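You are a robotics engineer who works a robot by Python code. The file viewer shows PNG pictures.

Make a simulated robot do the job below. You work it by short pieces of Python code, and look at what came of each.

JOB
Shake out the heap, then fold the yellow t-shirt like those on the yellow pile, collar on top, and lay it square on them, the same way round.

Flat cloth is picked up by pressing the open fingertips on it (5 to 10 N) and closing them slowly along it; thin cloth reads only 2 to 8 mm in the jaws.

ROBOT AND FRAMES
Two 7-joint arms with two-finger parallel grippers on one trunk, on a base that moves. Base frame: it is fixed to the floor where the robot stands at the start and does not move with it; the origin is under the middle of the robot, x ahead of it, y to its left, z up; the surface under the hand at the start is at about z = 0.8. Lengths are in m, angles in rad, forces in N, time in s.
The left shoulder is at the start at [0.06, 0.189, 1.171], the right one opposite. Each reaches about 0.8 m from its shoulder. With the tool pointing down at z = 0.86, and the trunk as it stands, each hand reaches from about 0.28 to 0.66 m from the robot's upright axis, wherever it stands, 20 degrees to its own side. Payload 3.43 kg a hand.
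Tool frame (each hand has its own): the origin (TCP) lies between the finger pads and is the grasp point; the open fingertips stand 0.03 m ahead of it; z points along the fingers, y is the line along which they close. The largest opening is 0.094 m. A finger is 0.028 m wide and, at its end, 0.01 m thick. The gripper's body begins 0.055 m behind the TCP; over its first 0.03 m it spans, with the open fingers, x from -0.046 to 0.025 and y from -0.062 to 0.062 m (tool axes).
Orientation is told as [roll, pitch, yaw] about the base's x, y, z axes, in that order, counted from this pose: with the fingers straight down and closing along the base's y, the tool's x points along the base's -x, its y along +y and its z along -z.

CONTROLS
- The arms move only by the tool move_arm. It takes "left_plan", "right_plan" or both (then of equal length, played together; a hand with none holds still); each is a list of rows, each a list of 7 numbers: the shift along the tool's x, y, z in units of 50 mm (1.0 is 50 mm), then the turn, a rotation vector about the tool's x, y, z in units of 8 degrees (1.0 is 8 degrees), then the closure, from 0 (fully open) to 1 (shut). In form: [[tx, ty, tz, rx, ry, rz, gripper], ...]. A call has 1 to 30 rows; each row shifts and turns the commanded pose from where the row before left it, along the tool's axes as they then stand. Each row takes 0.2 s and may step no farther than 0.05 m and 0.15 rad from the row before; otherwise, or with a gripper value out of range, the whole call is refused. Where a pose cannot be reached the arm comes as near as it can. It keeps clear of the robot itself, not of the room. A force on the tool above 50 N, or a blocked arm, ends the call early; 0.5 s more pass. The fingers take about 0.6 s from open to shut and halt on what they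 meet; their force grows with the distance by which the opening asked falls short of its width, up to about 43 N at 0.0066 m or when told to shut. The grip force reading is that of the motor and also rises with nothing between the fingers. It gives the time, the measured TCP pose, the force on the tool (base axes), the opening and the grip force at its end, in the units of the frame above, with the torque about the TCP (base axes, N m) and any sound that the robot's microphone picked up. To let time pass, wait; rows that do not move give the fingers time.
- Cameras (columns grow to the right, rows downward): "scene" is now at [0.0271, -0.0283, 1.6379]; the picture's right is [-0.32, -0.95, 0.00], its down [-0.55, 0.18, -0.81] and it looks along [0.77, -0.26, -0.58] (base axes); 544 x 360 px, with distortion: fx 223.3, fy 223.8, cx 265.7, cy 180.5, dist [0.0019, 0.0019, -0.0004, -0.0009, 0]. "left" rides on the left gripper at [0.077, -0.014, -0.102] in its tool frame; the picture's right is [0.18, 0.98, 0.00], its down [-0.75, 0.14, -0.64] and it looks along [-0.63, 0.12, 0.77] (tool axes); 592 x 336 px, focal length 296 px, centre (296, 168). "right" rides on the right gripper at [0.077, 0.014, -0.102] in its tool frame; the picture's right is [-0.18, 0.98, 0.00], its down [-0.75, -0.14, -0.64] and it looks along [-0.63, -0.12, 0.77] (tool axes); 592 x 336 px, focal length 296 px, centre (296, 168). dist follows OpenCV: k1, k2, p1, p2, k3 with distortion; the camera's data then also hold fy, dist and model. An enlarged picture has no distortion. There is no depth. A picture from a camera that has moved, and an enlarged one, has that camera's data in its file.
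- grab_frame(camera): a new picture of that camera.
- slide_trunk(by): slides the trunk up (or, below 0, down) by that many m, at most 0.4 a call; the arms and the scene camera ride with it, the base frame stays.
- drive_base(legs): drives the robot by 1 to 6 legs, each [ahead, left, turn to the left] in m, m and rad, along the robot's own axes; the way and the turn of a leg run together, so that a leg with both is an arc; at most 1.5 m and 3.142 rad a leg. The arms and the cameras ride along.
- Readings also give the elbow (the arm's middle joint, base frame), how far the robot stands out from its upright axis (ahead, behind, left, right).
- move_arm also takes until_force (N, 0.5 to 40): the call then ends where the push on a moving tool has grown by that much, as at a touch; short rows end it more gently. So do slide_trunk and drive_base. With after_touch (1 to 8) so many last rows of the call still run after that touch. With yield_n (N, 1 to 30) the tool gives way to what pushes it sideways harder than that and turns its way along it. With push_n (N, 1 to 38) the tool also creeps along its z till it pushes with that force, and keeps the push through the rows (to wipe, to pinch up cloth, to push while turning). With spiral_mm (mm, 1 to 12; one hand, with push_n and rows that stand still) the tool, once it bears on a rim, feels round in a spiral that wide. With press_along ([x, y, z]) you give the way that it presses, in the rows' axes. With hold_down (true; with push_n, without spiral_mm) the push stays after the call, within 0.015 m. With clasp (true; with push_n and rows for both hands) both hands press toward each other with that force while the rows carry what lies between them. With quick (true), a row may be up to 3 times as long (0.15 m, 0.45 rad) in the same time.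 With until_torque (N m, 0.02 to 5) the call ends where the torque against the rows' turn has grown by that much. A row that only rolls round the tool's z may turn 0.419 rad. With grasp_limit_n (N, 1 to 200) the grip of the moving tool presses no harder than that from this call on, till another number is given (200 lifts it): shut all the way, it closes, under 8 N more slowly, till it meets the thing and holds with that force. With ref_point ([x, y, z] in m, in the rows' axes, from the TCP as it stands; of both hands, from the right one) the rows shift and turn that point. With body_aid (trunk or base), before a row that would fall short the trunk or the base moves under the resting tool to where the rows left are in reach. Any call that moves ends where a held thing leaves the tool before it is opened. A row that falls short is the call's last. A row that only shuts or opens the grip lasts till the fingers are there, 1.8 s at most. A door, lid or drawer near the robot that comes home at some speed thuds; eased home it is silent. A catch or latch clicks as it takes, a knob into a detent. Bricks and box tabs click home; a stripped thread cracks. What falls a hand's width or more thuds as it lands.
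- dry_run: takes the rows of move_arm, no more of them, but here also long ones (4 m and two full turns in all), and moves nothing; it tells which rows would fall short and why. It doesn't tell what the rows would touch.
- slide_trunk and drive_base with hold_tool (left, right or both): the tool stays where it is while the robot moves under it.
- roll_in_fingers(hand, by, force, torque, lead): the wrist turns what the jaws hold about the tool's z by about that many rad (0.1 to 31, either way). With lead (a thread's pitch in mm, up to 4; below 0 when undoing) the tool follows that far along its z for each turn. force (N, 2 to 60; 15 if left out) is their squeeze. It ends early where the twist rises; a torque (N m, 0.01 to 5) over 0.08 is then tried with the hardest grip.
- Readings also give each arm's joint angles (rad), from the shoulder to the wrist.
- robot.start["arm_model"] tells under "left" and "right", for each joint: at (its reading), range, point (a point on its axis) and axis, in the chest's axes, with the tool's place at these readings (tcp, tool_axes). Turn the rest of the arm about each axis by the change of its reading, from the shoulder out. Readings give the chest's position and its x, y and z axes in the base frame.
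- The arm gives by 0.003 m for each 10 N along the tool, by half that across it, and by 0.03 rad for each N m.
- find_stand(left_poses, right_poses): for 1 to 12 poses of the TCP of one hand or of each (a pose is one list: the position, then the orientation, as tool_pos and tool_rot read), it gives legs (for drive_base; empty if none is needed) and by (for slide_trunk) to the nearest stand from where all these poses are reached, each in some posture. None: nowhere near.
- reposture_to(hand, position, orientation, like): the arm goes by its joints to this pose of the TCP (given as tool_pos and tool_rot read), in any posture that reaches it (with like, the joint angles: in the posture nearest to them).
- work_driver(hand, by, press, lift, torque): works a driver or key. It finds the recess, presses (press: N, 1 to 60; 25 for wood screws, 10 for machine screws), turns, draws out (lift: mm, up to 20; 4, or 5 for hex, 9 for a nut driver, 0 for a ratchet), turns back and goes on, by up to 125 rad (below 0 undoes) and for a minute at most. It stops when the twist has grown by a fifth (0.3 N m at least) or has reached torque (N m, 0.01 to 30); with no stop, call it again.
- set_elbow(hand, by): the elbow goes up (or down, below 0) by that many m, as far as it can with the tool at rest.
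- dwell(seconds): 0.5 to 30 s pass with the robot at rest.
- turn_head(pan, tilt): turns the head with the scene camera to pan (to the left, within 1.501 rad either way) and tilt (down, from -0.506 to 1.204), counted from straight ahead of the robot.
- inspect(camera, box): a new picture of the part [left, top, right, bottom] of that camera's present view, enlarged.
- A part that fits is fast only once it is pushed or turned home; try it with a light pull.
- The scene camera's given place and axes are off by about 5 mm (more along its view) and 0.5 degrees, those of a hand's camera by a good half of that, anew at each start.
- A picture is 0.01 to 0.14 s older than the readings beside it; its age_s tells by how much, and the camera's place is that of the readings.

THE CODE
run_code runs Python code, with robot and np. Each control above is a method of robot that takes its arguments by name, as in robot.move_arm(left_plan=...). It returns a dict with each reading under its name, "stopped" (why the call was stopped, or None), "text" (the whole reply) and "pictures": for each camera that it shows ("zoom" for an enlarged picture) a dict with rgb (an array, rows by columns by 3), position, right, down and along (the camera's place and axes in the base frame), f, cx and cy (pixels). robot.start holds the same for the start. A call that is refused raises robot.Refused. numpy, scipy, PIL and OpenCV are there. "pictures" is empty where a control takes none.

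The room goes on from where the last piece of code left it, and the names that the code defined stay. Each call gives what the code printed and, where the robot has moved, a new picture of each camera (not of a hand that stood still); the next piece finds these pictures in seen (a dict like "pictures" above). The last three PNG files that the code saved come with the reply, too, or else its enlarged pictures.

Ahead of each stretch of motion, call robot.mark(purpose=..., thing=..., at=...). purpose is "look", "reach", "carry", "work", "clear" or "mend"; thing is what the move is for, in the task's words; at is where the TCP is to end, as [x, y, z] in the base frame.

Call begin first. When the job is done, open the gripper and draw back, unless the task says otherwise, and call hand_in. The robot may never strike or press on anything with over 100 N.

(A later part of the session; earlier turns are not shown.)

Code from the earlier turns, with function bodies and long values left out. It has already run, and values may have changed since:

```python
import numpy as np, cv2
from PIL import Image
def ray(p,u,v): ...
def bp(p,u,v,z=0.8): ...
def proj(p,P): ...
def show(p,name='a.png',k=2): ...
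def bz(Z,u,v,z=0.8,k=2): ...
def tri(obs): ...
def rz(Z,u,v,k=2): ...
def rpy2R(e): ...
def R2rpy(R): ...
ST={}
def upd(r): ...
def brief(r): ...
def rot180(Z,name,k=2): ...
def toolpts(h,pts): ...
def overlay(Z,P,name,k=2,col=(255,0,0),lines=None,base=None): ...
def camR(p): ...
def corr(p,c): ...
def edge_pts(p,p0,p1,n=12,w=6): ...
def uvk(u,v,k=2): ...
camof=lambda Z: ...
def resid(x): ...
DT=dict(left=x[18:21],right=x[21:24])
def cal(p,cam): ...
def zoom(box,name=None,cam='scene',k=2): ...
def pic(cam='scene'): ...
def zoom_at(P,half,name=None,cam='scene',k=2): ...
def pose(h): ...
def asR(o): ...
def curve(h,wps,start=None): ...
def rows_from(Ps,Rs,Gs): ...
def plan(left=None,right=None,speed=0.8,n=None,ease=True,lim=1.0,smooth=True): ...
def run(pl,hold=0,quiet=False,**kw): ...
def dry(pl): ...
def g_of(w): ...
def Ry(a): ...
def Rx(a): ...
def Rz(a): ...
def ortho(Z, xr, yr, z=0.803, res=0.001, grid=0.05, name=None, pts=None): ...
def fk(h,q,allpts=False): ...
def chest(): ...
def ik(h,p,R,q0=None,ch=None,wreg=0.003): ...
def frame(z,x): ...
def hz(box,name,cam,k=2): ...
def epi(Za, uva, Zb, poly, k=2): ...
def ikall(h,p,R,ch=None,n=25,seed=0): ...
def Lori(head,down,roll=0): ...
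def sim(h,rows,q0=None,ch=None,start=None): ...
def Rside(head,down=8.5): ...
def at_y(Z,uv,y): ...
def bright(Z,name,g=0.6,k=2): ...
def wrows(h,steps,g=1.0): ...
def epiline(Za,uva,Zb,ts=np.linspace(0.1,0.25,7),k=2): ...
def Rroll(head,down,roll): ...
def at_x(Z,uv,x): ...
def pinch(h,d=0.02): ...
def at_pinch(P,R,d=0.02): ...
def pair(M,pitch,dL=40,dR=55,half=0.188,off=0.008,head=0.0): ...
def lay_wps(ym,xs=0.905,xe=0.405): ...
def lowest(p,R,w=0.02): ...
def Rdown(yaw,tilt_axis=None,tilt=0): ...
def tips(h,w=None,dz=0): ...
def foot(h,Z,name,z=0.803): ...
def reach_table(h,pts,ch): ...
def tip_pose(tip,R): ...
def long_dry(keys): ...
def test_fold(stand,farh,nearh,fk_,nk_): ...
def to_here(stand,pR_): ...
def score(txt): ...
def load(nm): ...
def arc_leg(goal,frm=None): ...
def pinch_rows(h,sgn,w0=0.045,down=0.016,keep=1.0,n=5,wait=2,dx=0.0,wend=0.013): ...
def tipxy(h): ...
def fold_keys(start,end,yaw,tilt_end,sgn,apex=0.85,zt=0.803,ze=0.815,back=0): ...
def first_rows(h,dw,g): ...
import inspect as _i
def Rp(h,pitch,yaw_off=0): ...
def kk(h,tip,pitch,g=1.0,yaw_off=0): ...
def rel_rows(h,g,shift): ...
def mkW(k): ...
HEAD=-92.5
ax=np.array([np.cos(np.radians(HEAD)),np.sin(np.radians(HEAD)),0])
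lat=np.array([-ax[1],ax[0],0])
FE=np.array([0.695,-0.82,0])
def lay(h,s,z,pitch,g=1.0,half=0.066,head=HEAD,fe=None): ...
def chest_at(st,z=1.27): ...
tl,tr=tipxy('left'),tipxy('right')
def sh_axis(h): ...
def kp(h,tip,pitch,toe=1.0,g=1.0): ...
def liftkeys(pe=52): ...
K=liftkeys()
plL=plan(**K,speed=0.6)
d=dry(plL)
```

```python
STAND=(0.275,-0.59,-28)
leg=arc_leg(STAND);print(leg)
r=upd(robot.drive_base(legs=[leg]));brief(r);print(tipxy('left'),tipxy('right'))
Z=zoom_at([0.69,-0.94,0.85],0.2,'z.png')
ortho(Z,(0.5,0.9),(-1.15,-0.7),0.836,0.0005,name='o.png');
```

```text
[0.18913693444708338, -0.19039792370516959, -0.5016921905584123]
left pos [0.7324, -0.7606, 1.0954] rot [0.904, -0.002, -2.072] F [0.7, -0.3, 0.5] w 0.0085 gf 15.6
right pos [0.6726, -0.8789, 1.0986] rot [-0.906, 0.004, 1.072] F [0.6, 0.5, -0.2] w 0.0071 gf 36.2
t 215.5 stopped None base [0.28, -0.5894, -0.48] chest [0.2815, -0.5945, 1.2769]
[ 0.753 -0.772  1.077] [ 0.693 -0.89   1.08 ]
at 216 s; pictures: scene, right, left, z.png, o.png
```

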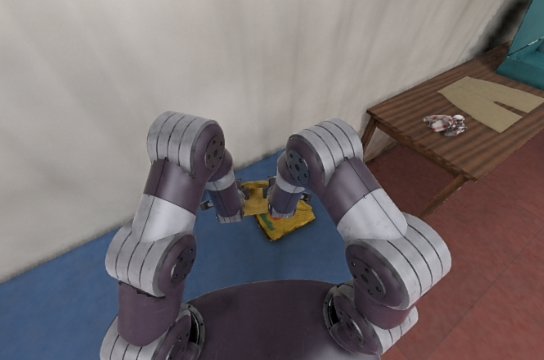

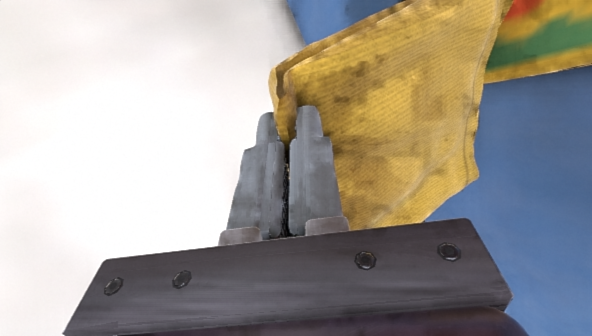

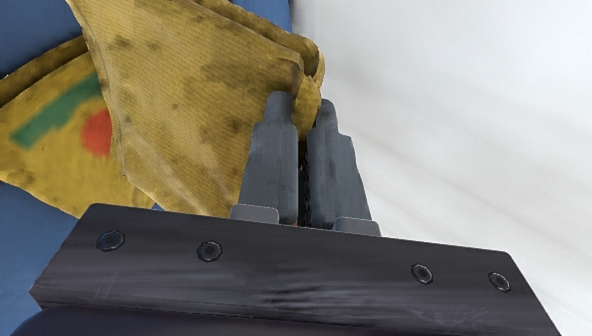

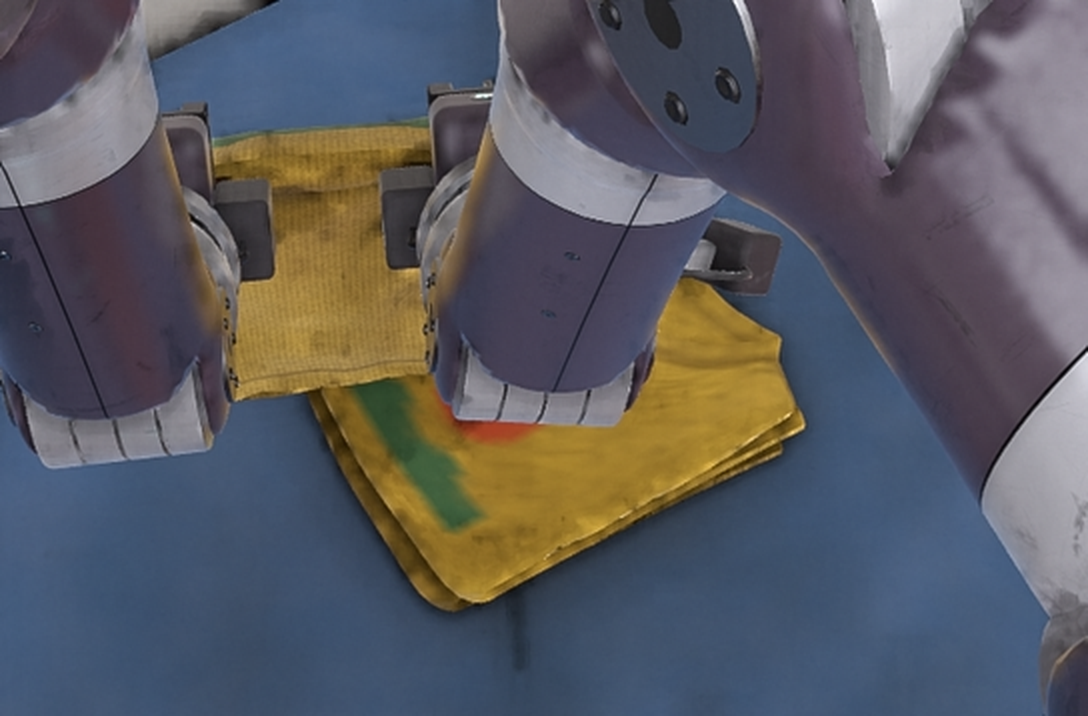

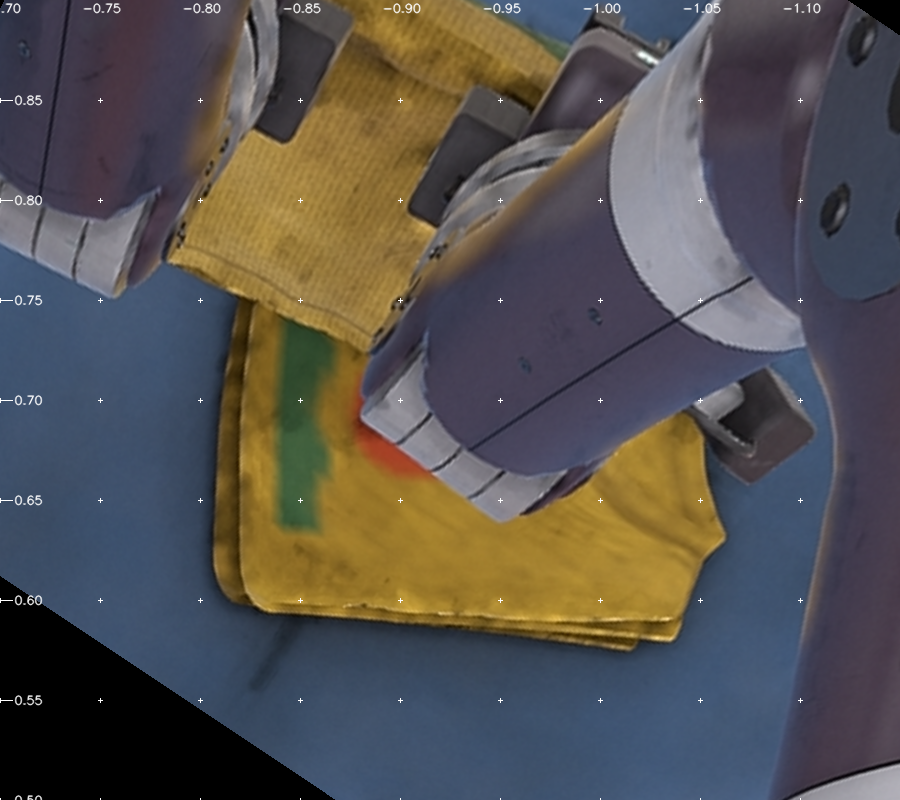

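```python
tl,tr=tipxy('left'),tipxy('right');c0=(tl+tr)/2;h0=np.degrees(np.arctan2((tl-tr)[1],(tl-tr)[0]))-90;print(c0,h0,np.linalg.norm((tl-tr)[:2]))
def pair(h,c,head,pitch,g=1.0,half=0.0662,skew=0.0015):
    a=np.array([np.cos(np.radians(head)),np.sin(np.radians(head)),0]);l=np.array([-a[1],a[0],0]);s=1 if h=='left' else -1
    return kk(h,np.array(c)+l*half*s-a*skew*s+[0,0,0.003 if h=='right' else 0],pitch,g,head)
def cen(s,z,off=0.0): return FE+ax*s+lat*off+[0,0,z]
c1=cen(0.232,1.072,-0.0015);c0[2]=1.077
T={h:[pair(h,c0+(c1-c0)*f+np.array([0.012,-0.005,0])*np.sin(np.pi*f),-28+(HEAD+28)*f,52) for f in(0.25,0.5,0.75,1.0)] for h in('left','right')}
pl=plan(**T,speed=0.6);d=dry(pl)
for h in T: print(sim(h,pl[h+'_plan'])[[0,4,8,-1]])
if 'every row' in d['text']:
    robot.mark(purpose='carry',thing='folded yellow t-shirt to the yellow pile',at=c1.round(3).tolist())
    r=run(pl);print(tipxy('left'),tipxy('right'))
    Z=zoom_at([0.69,-0.98,0.92],0.2,'z.png')
```

```text
[ 0.723 -0.831  1.078] -26.80000104086694 0.13253671245419654
14 rows: every row is in reach
[[-0.443  0.667  0.123  2.267  0.401 -0.828 -1.609  0.     0.   ]
 [-0.388  0.782  0.047  2.04  -0.027 -0.637 -1.561  0.     0.   ]
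 [-0.378  0.962 -0.07   1.753 -0.681 -0.474 -1.182  0.     0.   ]
 [-0.41   1.282 -0.224  1.233 -1.708 -0.557 -0.339  0.     0.   ]]
[[-0.432  0.253  0.783  1.891  0.607 -0.724 -1.732  0.     0.   ]
 [-0.401  0.338  0.701  1.859  0.983 -0.756 -1.828  0.     0.   ]
 [-0.359  0.453  0.593  1.79   1.362 -0.808 -1.953  0.     0.   ]
 [-0.28   0.598  0.472  1.659  1.743 -0.913 -2.094  0.     0.   ]]
left pos [0.7502, -1.0285, 1.0915] rot [0.908, 0.0, 3.1] F [-1.1, 0.5, 0.1] w 0.0085 gf 15.8
right pos [0.6178, -1.0251, 1.0935] rot [-0.909, -0.002, -0.045] F [2.1, 0.4, 0.3] w 0.0071 gf 36.4
t 220.8 stopped None base [0.28, -0.5893, -0.478] chest [0.2819, -0.5933, 1.2708]
  >> ["left joints allow a turn about the tool's z of: [2.618, -3.316]", "right joints allow a turn about the tool's z of: [5.585, -0.873]"]
[ 0.749 -1.052  1.073] [ 0.617 -1.049  1.075]
at 221 s; pictures: scene, right, left, z.png
```

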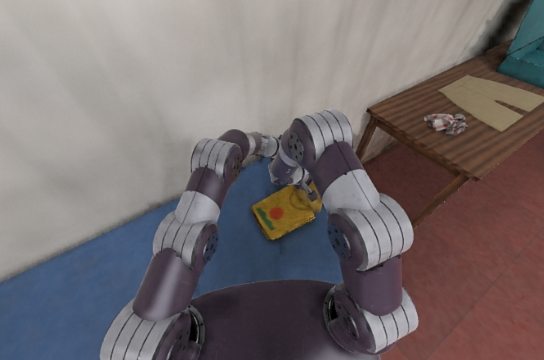

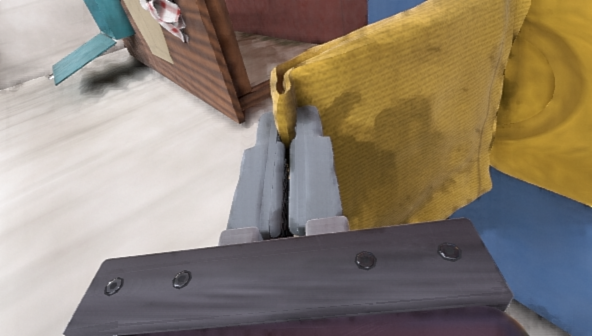

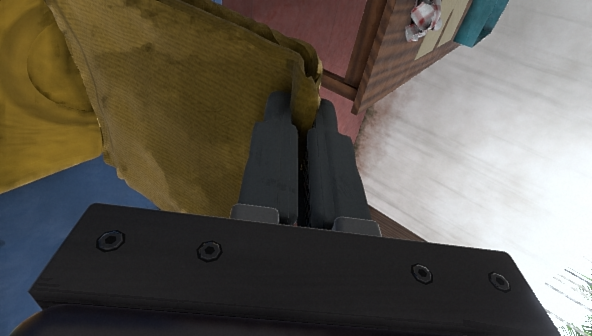

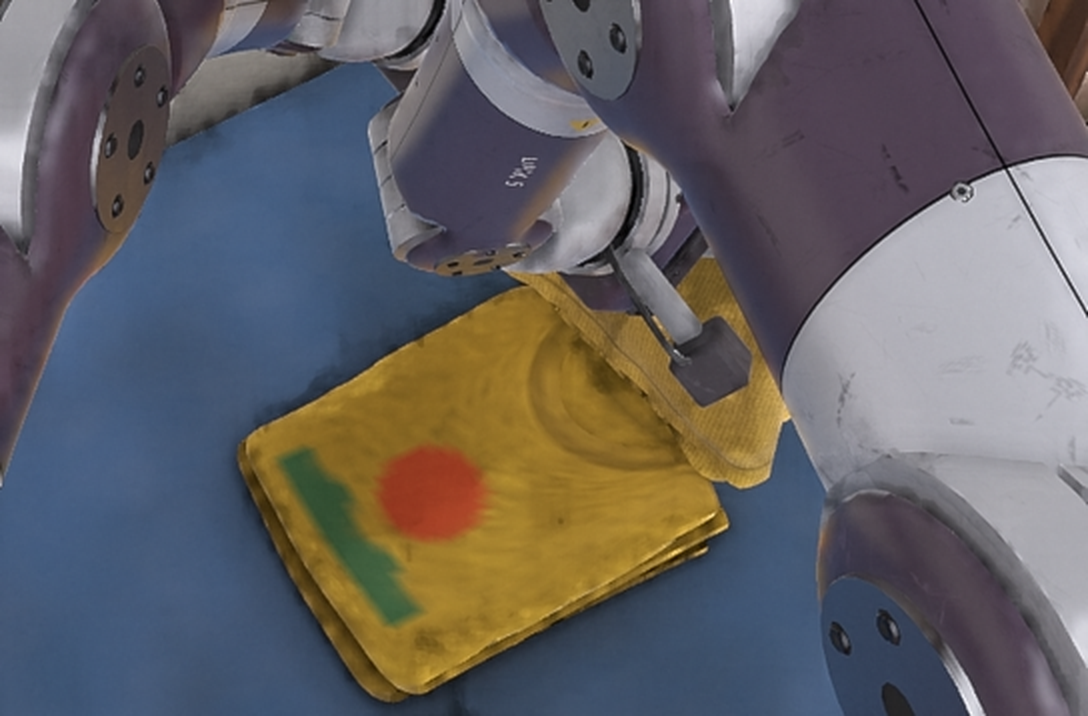

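```python
Zq=zoom_at([0.69,-0.96,0.85],0.15,'z.png')
ortho(Zq,(0.54,0.86),(-1.13,-0.77),0.836,0.0004,name='o.png')
L=hz([0,0,400,227],None,'left');Rr=hz([250,0,592,230],None,'right')
print(L['rgb'].shape,Rr['rgb'].shape)
def br(a,k=1.0): return (255*(a/255.)**k).astype(np.uint8)
Image.fromarray(np.vstack([br(L['rgb'],0.6),Rr['rgb']])).resize((1184,1344),Image.LANCZOS).save('h.png')
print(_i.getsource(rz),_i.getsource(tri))
```

```text
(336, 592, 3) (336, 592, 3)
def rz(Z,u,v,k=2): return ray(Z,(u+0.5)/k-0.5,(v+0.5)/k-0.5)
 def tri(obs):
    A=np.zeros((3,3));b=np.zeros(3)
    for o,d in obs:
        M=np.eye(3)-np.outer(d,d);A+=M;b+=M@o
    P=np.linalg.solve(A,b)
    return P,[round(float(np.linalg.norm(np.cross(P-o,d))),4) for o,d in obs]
at 222 s; pictures: z.png, o.png, h.png
```

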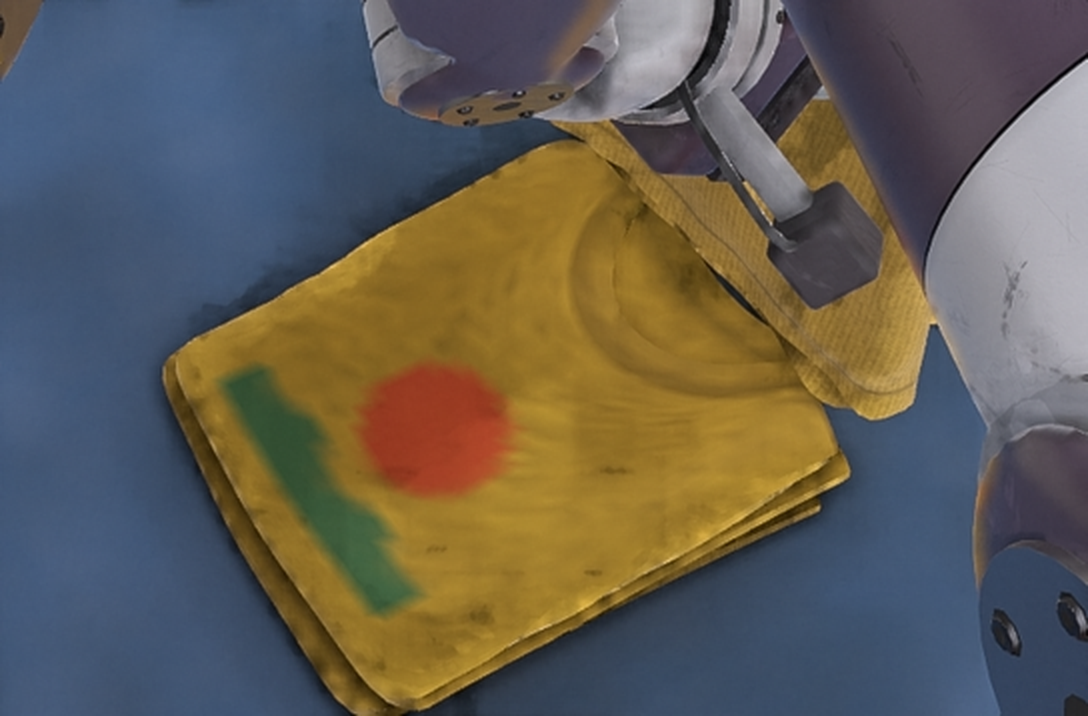

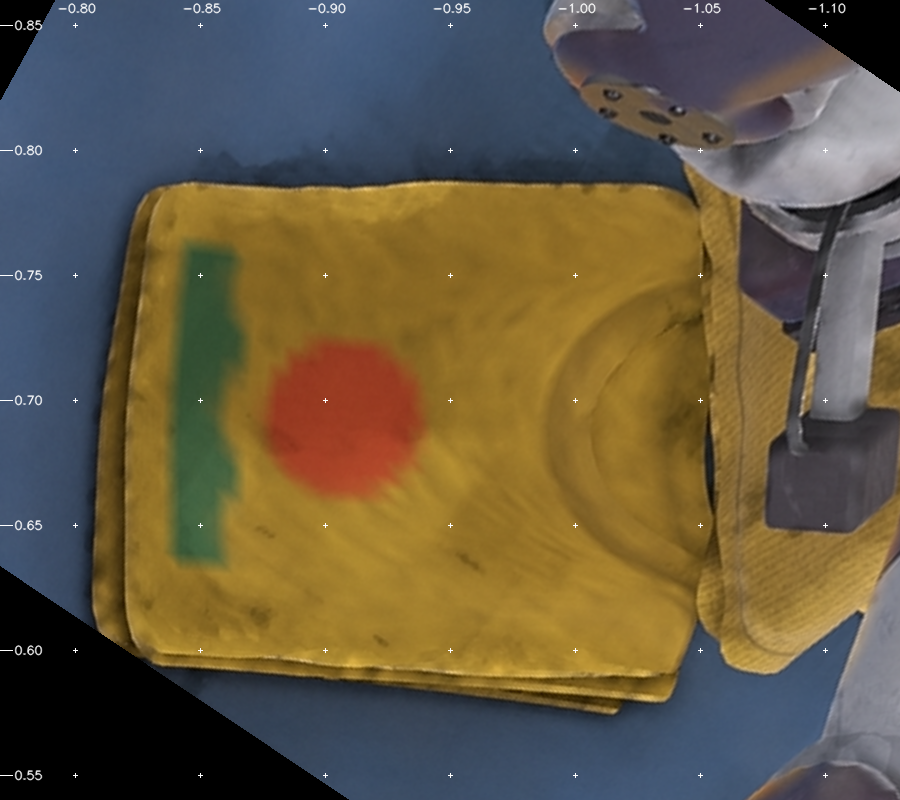

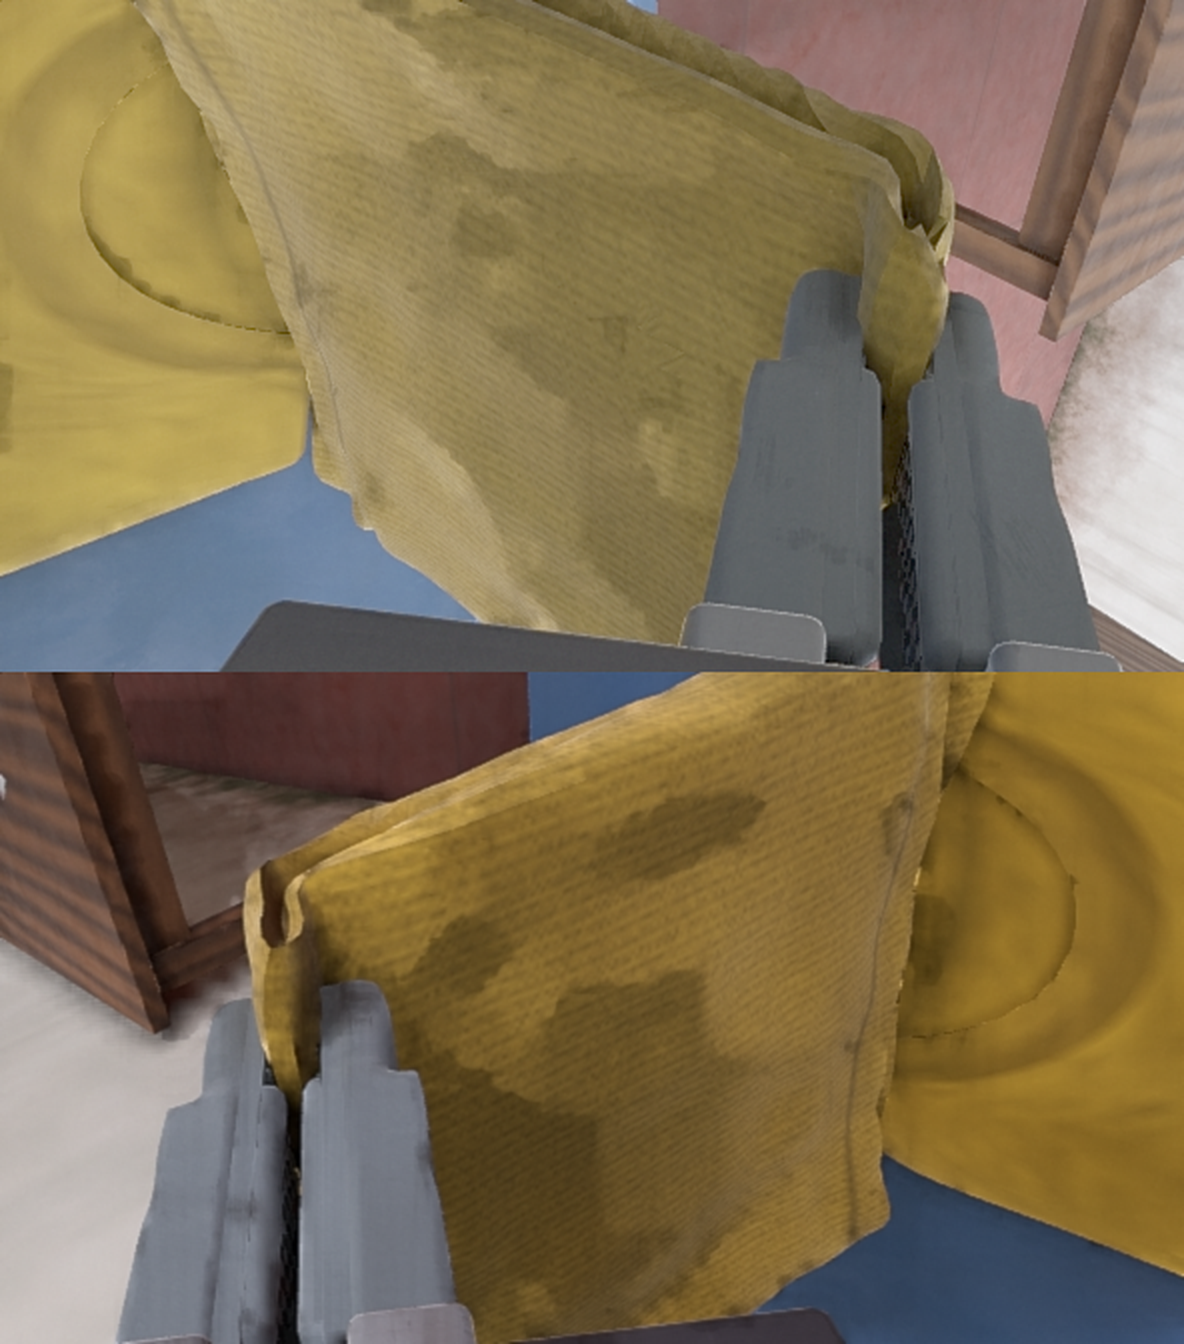

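```python
print('near corner',tri([rz(Zq,880,419),rz(L,355,522)]),tri([rz(Zq,835,404),rz(L,318,478)]))
print('far corner',tri([rz(Zq,550,120),rz(Rr,888,553)]))
# hem line: intersect scene/left/right rays with candidate heights
def onz(r_,z): o,d=r_;return o+d*(z-o[2])/d[2]
for z in (0.86,0.87,0.88,0.89):
    print(z,'scene',[onz(rz(Zq,*p),z)[:2].round(3).tolist() for p in[(600,155),(700,255),(770,330)]],'L',[onz(rz(L,*p),z)[:2].round(3).tolist() for p in[(160,25),(235,200),(295,345)]],'R',[onz(rz(Rr,*p),z)[:2].round(3).tolist() for p in[(938,120),(905,290),(885,440)]])
print('collar front inner apex',tri([rz(Zq,611,275),rz(L,82,195),rz(Rr,1076,240)]))
print('pile corners',onz(rz(L,305,460),0.832),onz(rz(Zq,840,452),0.832))
```

```text
near corner (array([ 0.578, -1.034,  0.88 ]), [0.0062, 0.0062]) (array([ 0.596, -1.03 ,  0.871]), [0.0054, 0.0054])
far corner (array([ 0.759, -1.013,  0.903]), [0.0025, 0.0025])
0.86 scene [[0.754, -1.038], [0.688, -1.042], [0.642, -1.042]] L [[0.742, -1.027], [0.695, -1.031], [0.645, -1.034]] R [[0.641, -1.045], [0.693, -1.044], [0.751, -1.04]]
0.87 scene [[0.748, -1.033], [0.683, -1.036], [0.638, -1.037]] L [[0.745, -1.024], [0.7, -1.027], [0.651, -1.031]] R [[0.637, -1.041], [0.688, -1.04], [0.744, -1.036]]
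0.88 scene [[0.743, -1.028], [0.679, -1.031], [0.634, -1.032]] L [[0.748, -1.021], [0.705, -1.024], [0.658, -1.027]] R [[0.633, -1.037], [0.683, -1.036], [0.736, -1.032]]
0.89 scene [[0.738, -1.023], [0.674, -1.026], [0.63, -1.027]] L [[0.752, -1.018], [0.71, -1.021], [0.664, -1.024]] R [[0.63, -1.033], [0.677, -1.032], [0.729, -1.029]]
collar front inner apex (array([ 0.694, -1.007,  0.841]), [0.0147, 0.0062, 0.0152])
pile corners [ 0.576 -1.034  0.832] [ 0.592 -1.042  0.832]
at 222 s; pictures: none, as the robot has not moved
```

```python
L0=pic('left');R0_=pic('right')
for q,h in((L0,'left'),(R0_,'right')): q['position']=q['position']+DT[h]
L0['rgb']=br(L0['rgb'],0.6)
ims=[ortho(q,(0.55,0.83),(-1.09,-0.93),0.834,0.0004) for q in(L0,R0_,Zq)]
Image.fromarray(np.hstack(ims)).save('o.png')
Zf=zoom_at((tipxy('left')+tipxy('right'))/2,0.12)
show(Zf,'z.png')
```

```text
at 222 s; pictures: o.png, z.png
```

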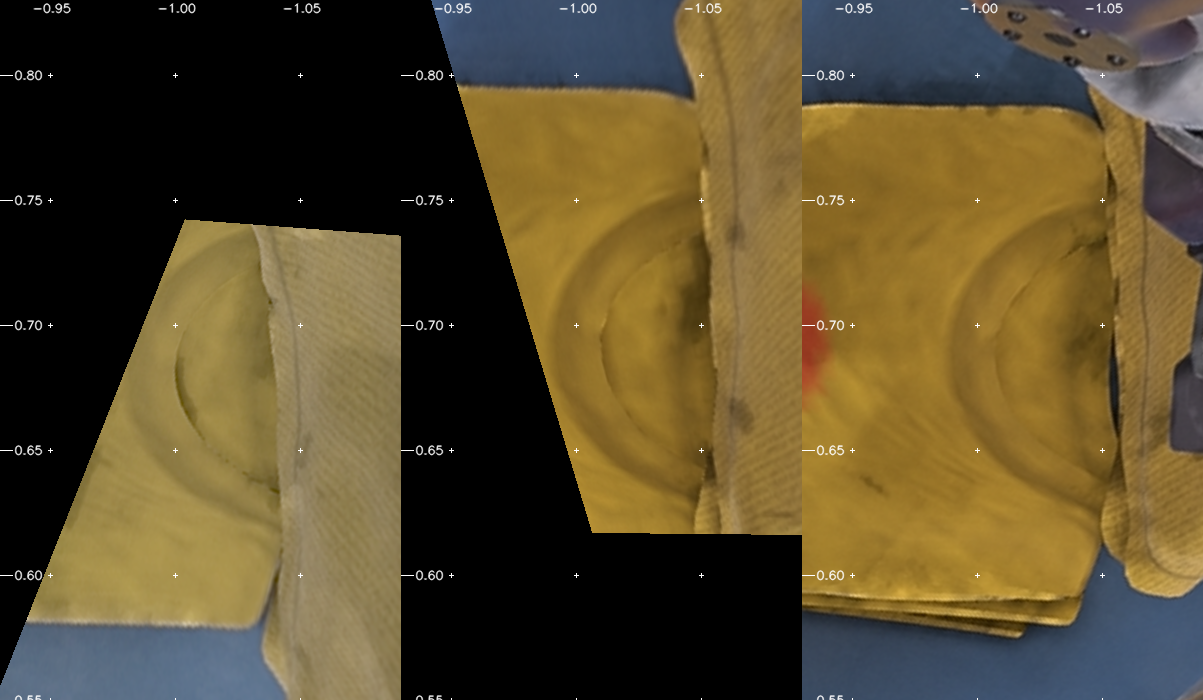

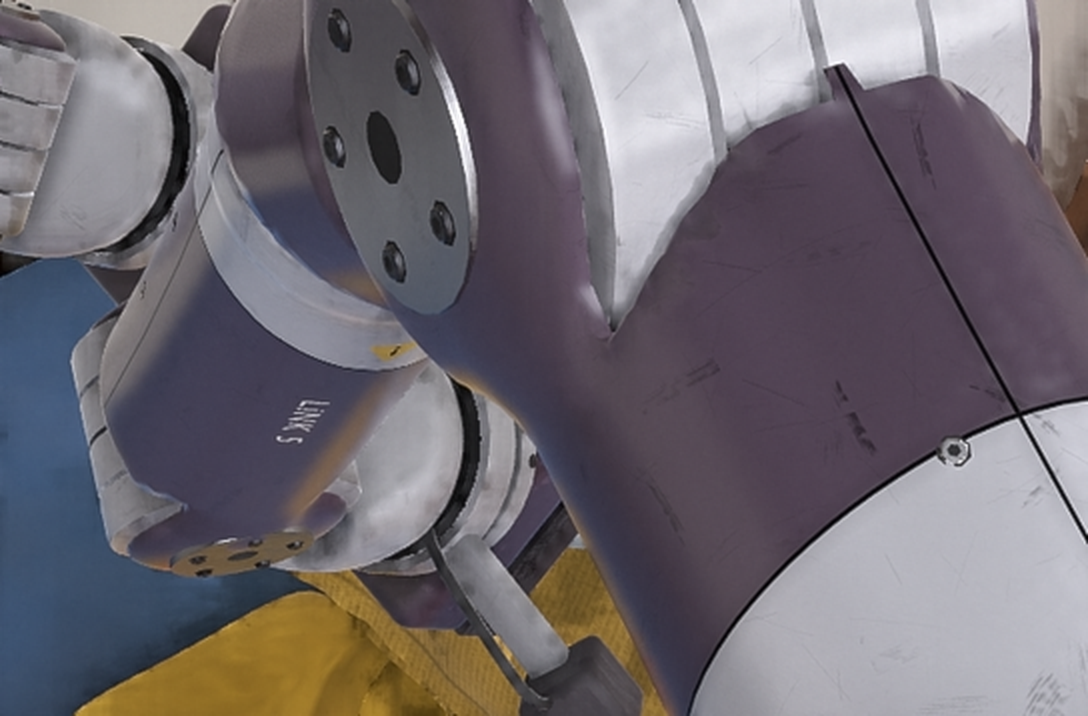

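```python
HEAD=-92.0;ax=np.array([np.cos(np.radians(HEAD)),np.sin(np.radians(HEAD)),0]);lat=np.array([-ax[1],ax[0],0]);FE=np.array([0.693,-0.823,0])
def laykeys(ks,g=1.0): return {h:[pair(h,cen(s_,z_),HEAD,p_,g) for s_,z_,p_ in ks] for h in('left','right')}
T=laykeys([(0.256,1.062,52),(0.268,1.043,52),(0.258,1.026,52),(0.222,1.018,52),(0.178,0.997,52)])
pl=plan(**T,speed=0.3);d=dry(pl)
if 'every row' in d['text']:
    robot.mark(purpose='carry',thing='folded yellow t-shirt: lay it on the yellow pile',at=[0.692,-0.84,0.88])
    r=run(pl);print(tipxy('left'),tipxy('right'))
    Z=zoom_at([0.69,-0.98,0.88],0.17,'z.png')
```

```text
12 rows: every row is in reach
left pos [0.754, -0.9779, 1.0143] rot [0.907, 0.0, 3.107] F [-1.3, 0.2, 0.4] w 0.0085 gf 16.2
right pos [0.6207, -0.9766, 1.0188] rot [-0.909, 0.003, -0.038] F [2.4, 0.1, -0.1] w 0.0071 gf 36.4
t 225.8 stopped None base [0.28, -0.5893, -0.478] chest [0.2821, -0.5932, 1.2708]
  >> ["left joints allow a turn about the tool's z of: [2.269, -3.665]", "right joints allow a turn about the tool's z of: [5.411, -1.047]"]
[ 0.753 -1.002  0.996] [ 0.62 -1.    1.  ]
at 226 s; pictures: scene, right, left, z.png
```

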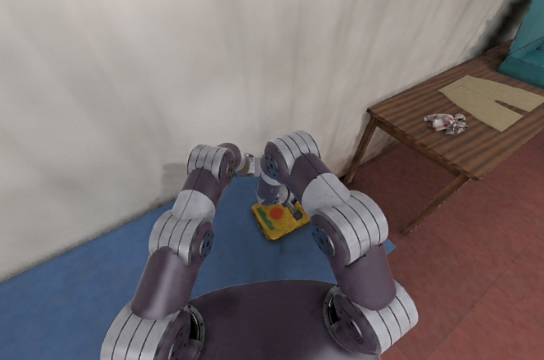

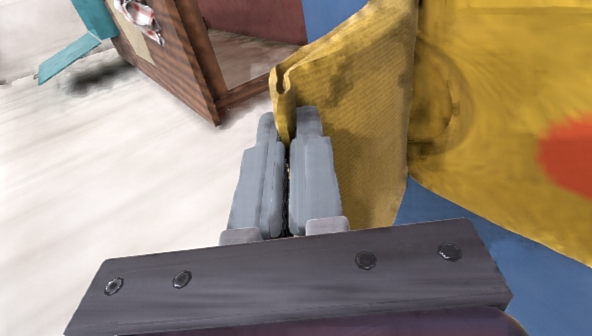

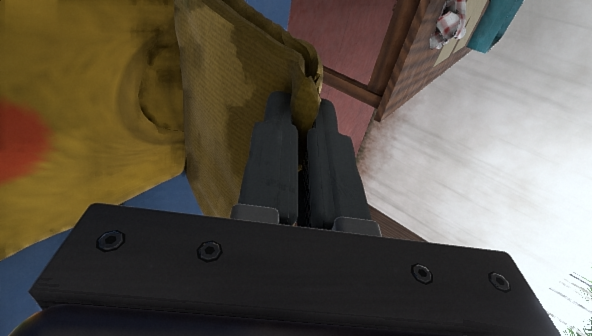

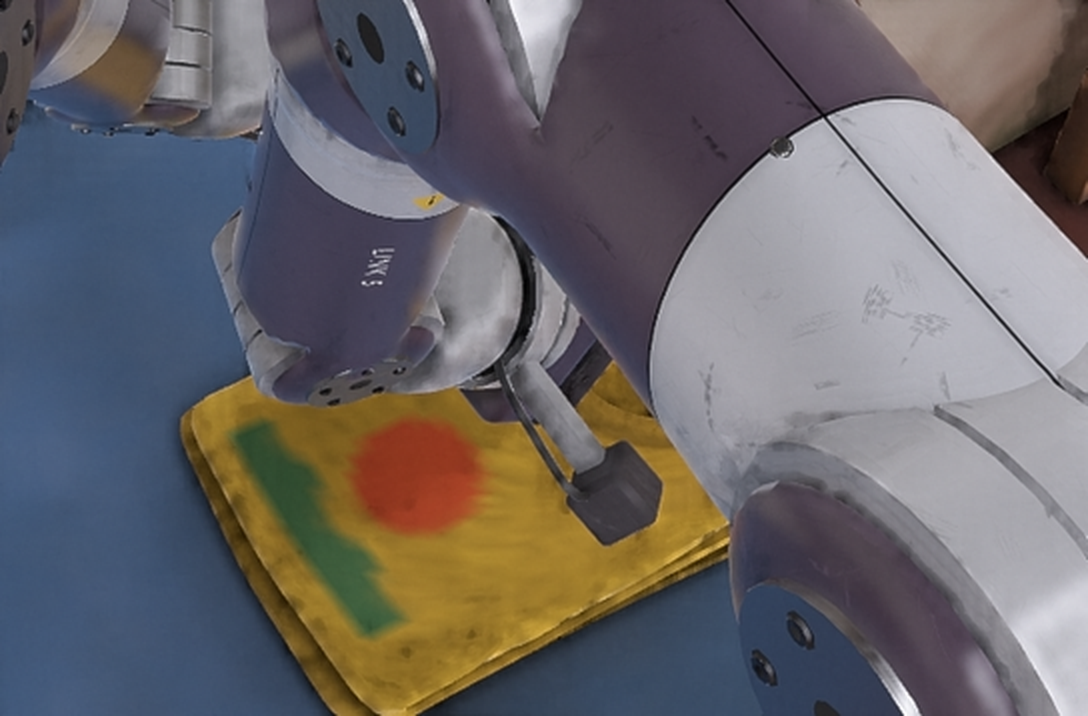

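```python
L=hz([40,0,340,220],None,'left');Rr=hz([300,0,592,230],None,'right')
print(L['rgb'].shape,Rr['rgb'].shape)
Image.fromarray(br(L['rgb'],0.5)).resize((L['rgb'].shape[1]*2,L['rgb'].shape[0]*2),Image.LANCZOS).save('a.png');show(Rr,'b.png',2)
L0=pic('left');R0_=pic('right')
for q,h in((L0,'left'),(R0_,'right')): q['position']=q['position']+DT[h]
L0['rgb']=br(L0['rgb'],0.55)
ims=[ortho(q,(0.55,0.83),(-1.09,-0.88),0.836,0.0004) for q in(L0,R0_)]
Image.fromarray(np.hstack(ims)).save('o.png')
```

```text
(336, 592, 3) (336, 592, 3)
at 226 s; pictures: a.png, b.png, o.png
```

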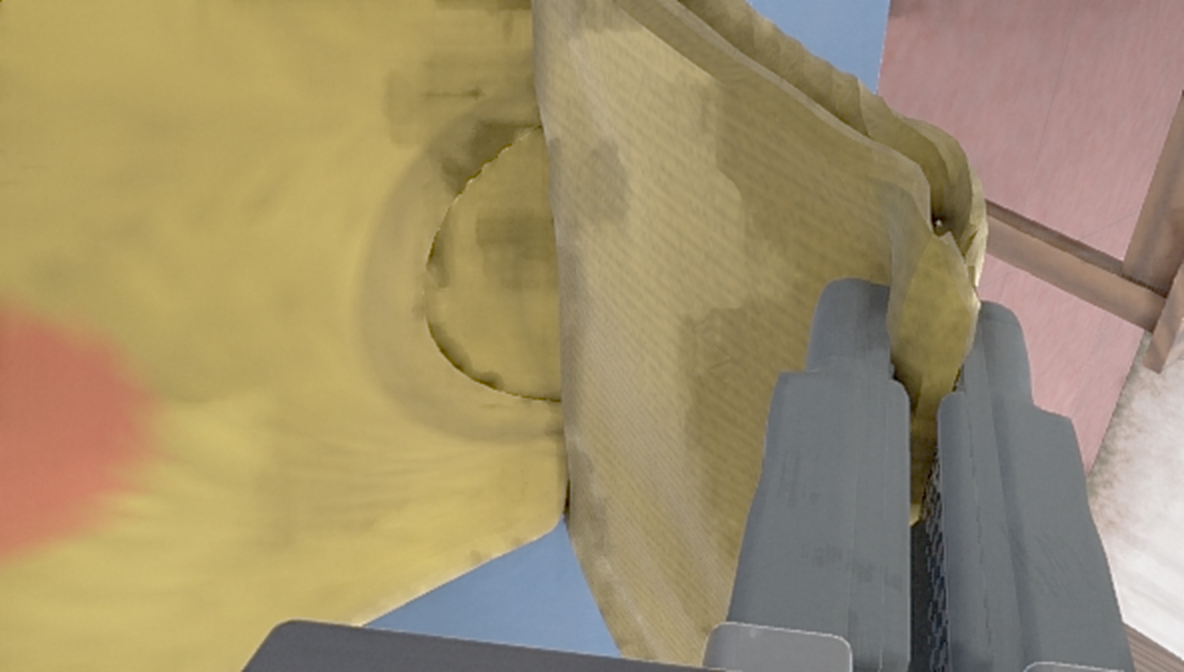

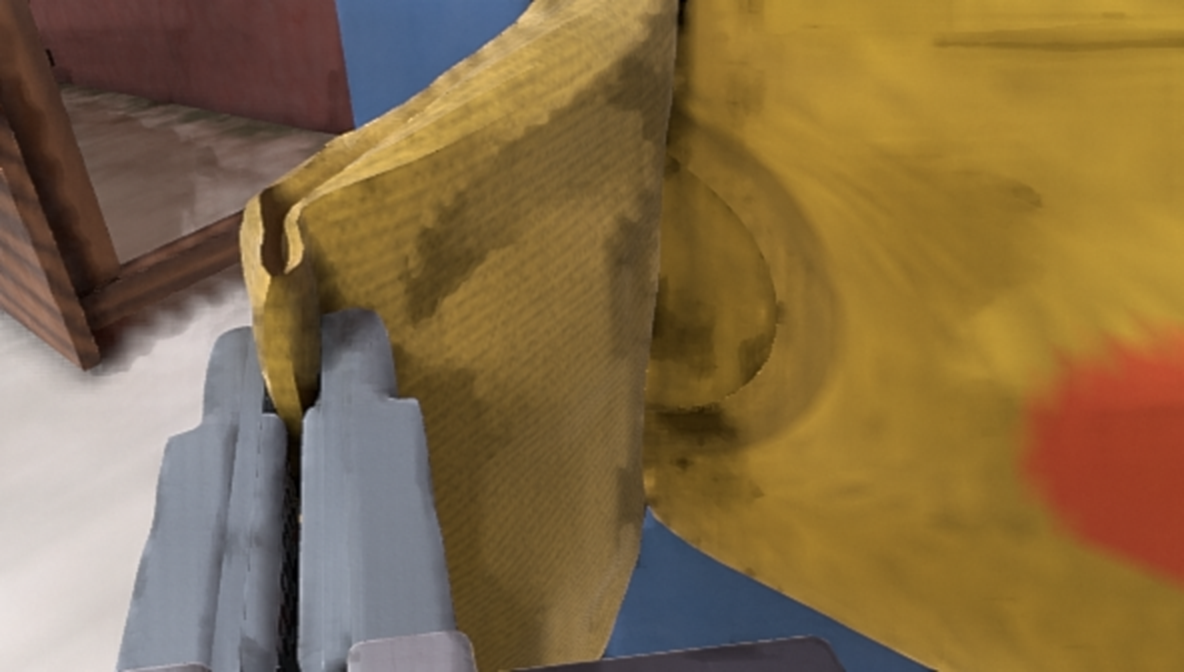

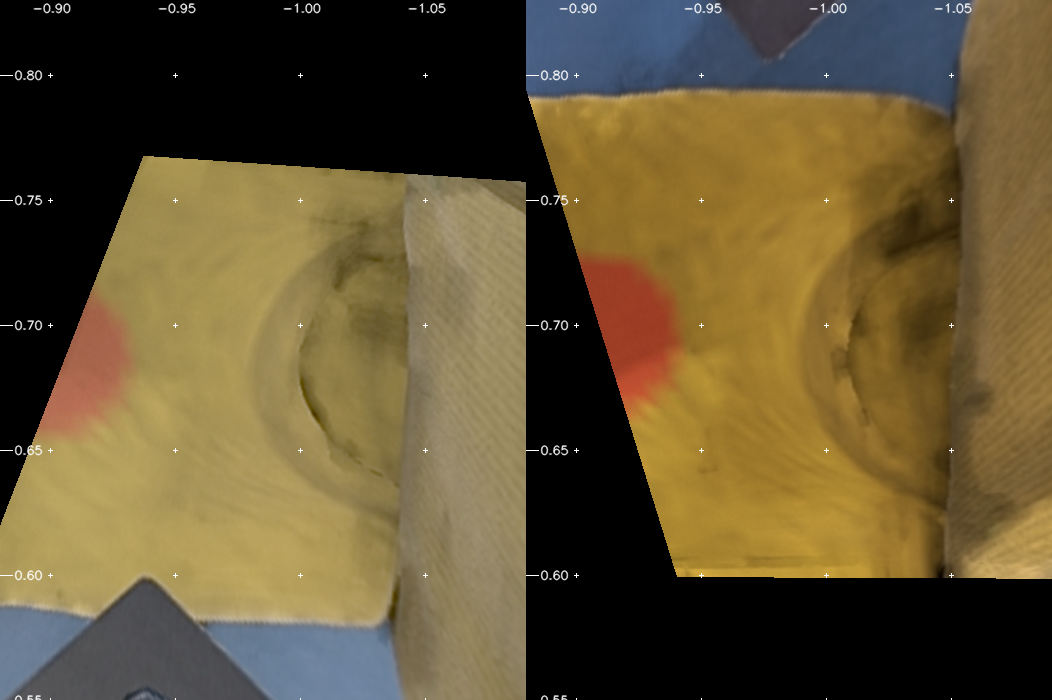

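```python
T=laykeys([(0.126,0.962,55),(0.080,0.915,59),(0.045,0.875,62)])
pl=plan(**T,speed=0.45);d=dry(pl)
print(lowest(*T['left'][-1][:2],w=0.009))
if 'every row' in d['text']:
    robot.mark(purpose='carry',thing='folded yellow t-shirt: lay it on the yellow pile',at=[0.692,-0.84,0.888])
    r=run(pl);print(tipxy('left'),tipxy('right'))
    Z=zoom_at([0.69,-0.95,0.86],0.17,'z.png')
    ortho(Z,(0.54,0.86),(-1.13,-0.77),0.853,0.0004,name='o.png')
```

```text
10 rows: every row is in reach
(np.float64(0.8602), [-0.046, -0.062, -0.055])
left pos [0.7595, -0.8411, 0.8891] rot [1.079, 0.001, 3.103] F [-0.6, 0.1, 0.5] w 0.0085 gf 16.3
right pos [0.6263, -0.8398, 0.8922] rot [-1.08, -0.003, -0.033] F [1.6, 0.4, 0.5] w 0.0071 gf 35.9
t 228.8 stopped None base [0.28, -0.5893, -0.478] chest [0.2825, -0.5923, 1.2707]
  >> ["left joints allow a turn about the tool's z of: [1.571, -4.363]", "right joints allow a turn about the tool's z of: [5.061, -1.222]"]
[ 0.758 -0.868  0.875] [ 0.625 -0.866  0.878]
at 229 s; pictures: scene, right, left, z.png, o.png
```

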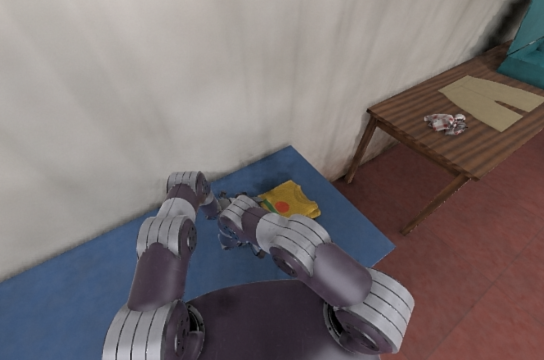

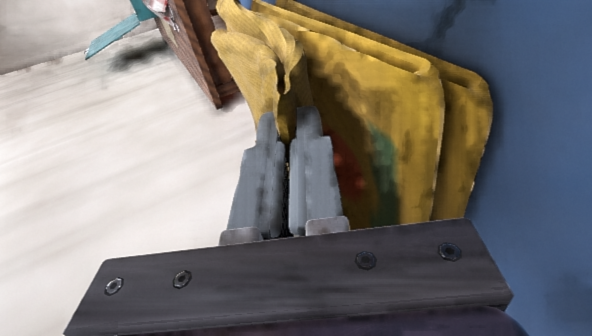

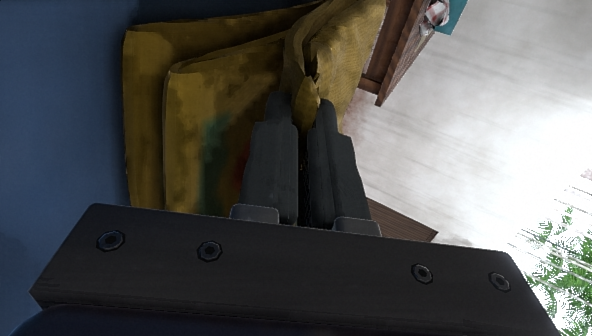

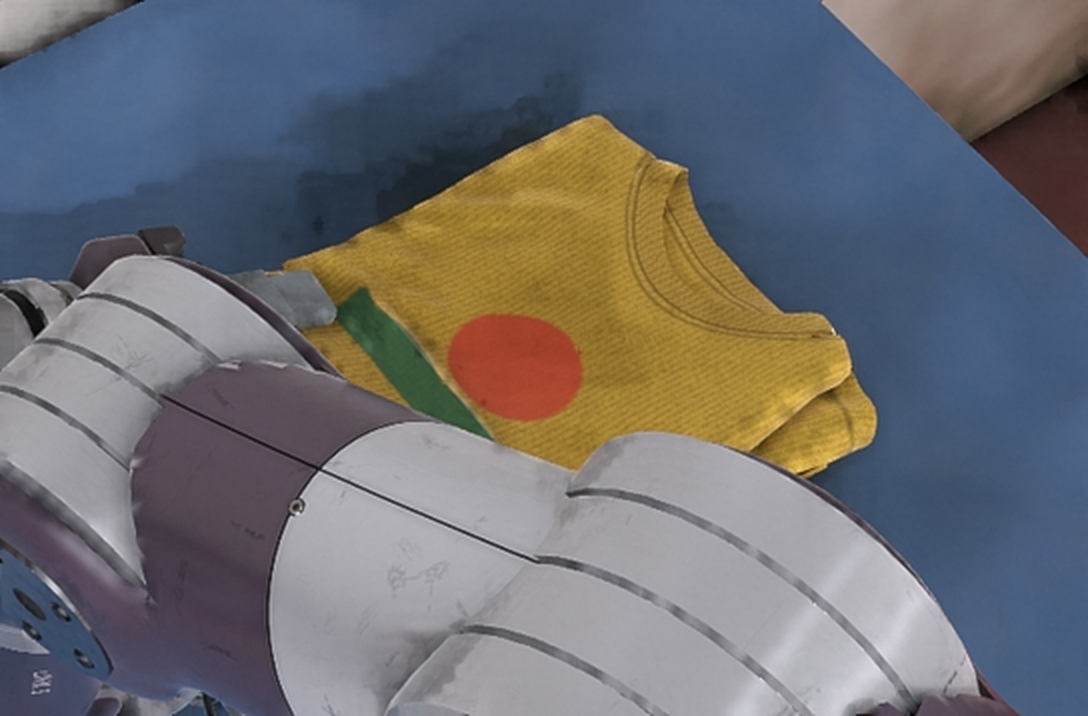

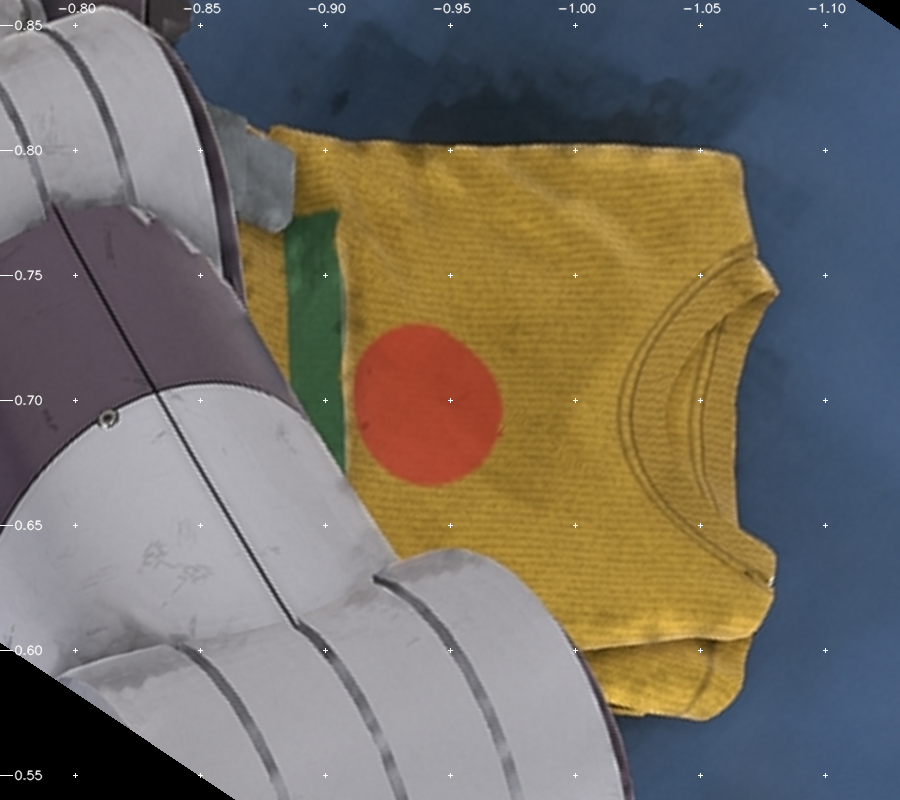

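```python
L=hz([100,0,420,182],None,'left');Rr=hz([190,0,510,182],None,'right')
Image.fromarray(br(L['rgb'],0.5)).resize((1184,672),Image.LANCZOS).save('a.png');show(Rr,'b.png',2)
Zc=zoom_at([0.62,-1.03,0.85],0.06,'c.png')
```

```text
at 234 s; pictures: a.png, b.png, c.png
```

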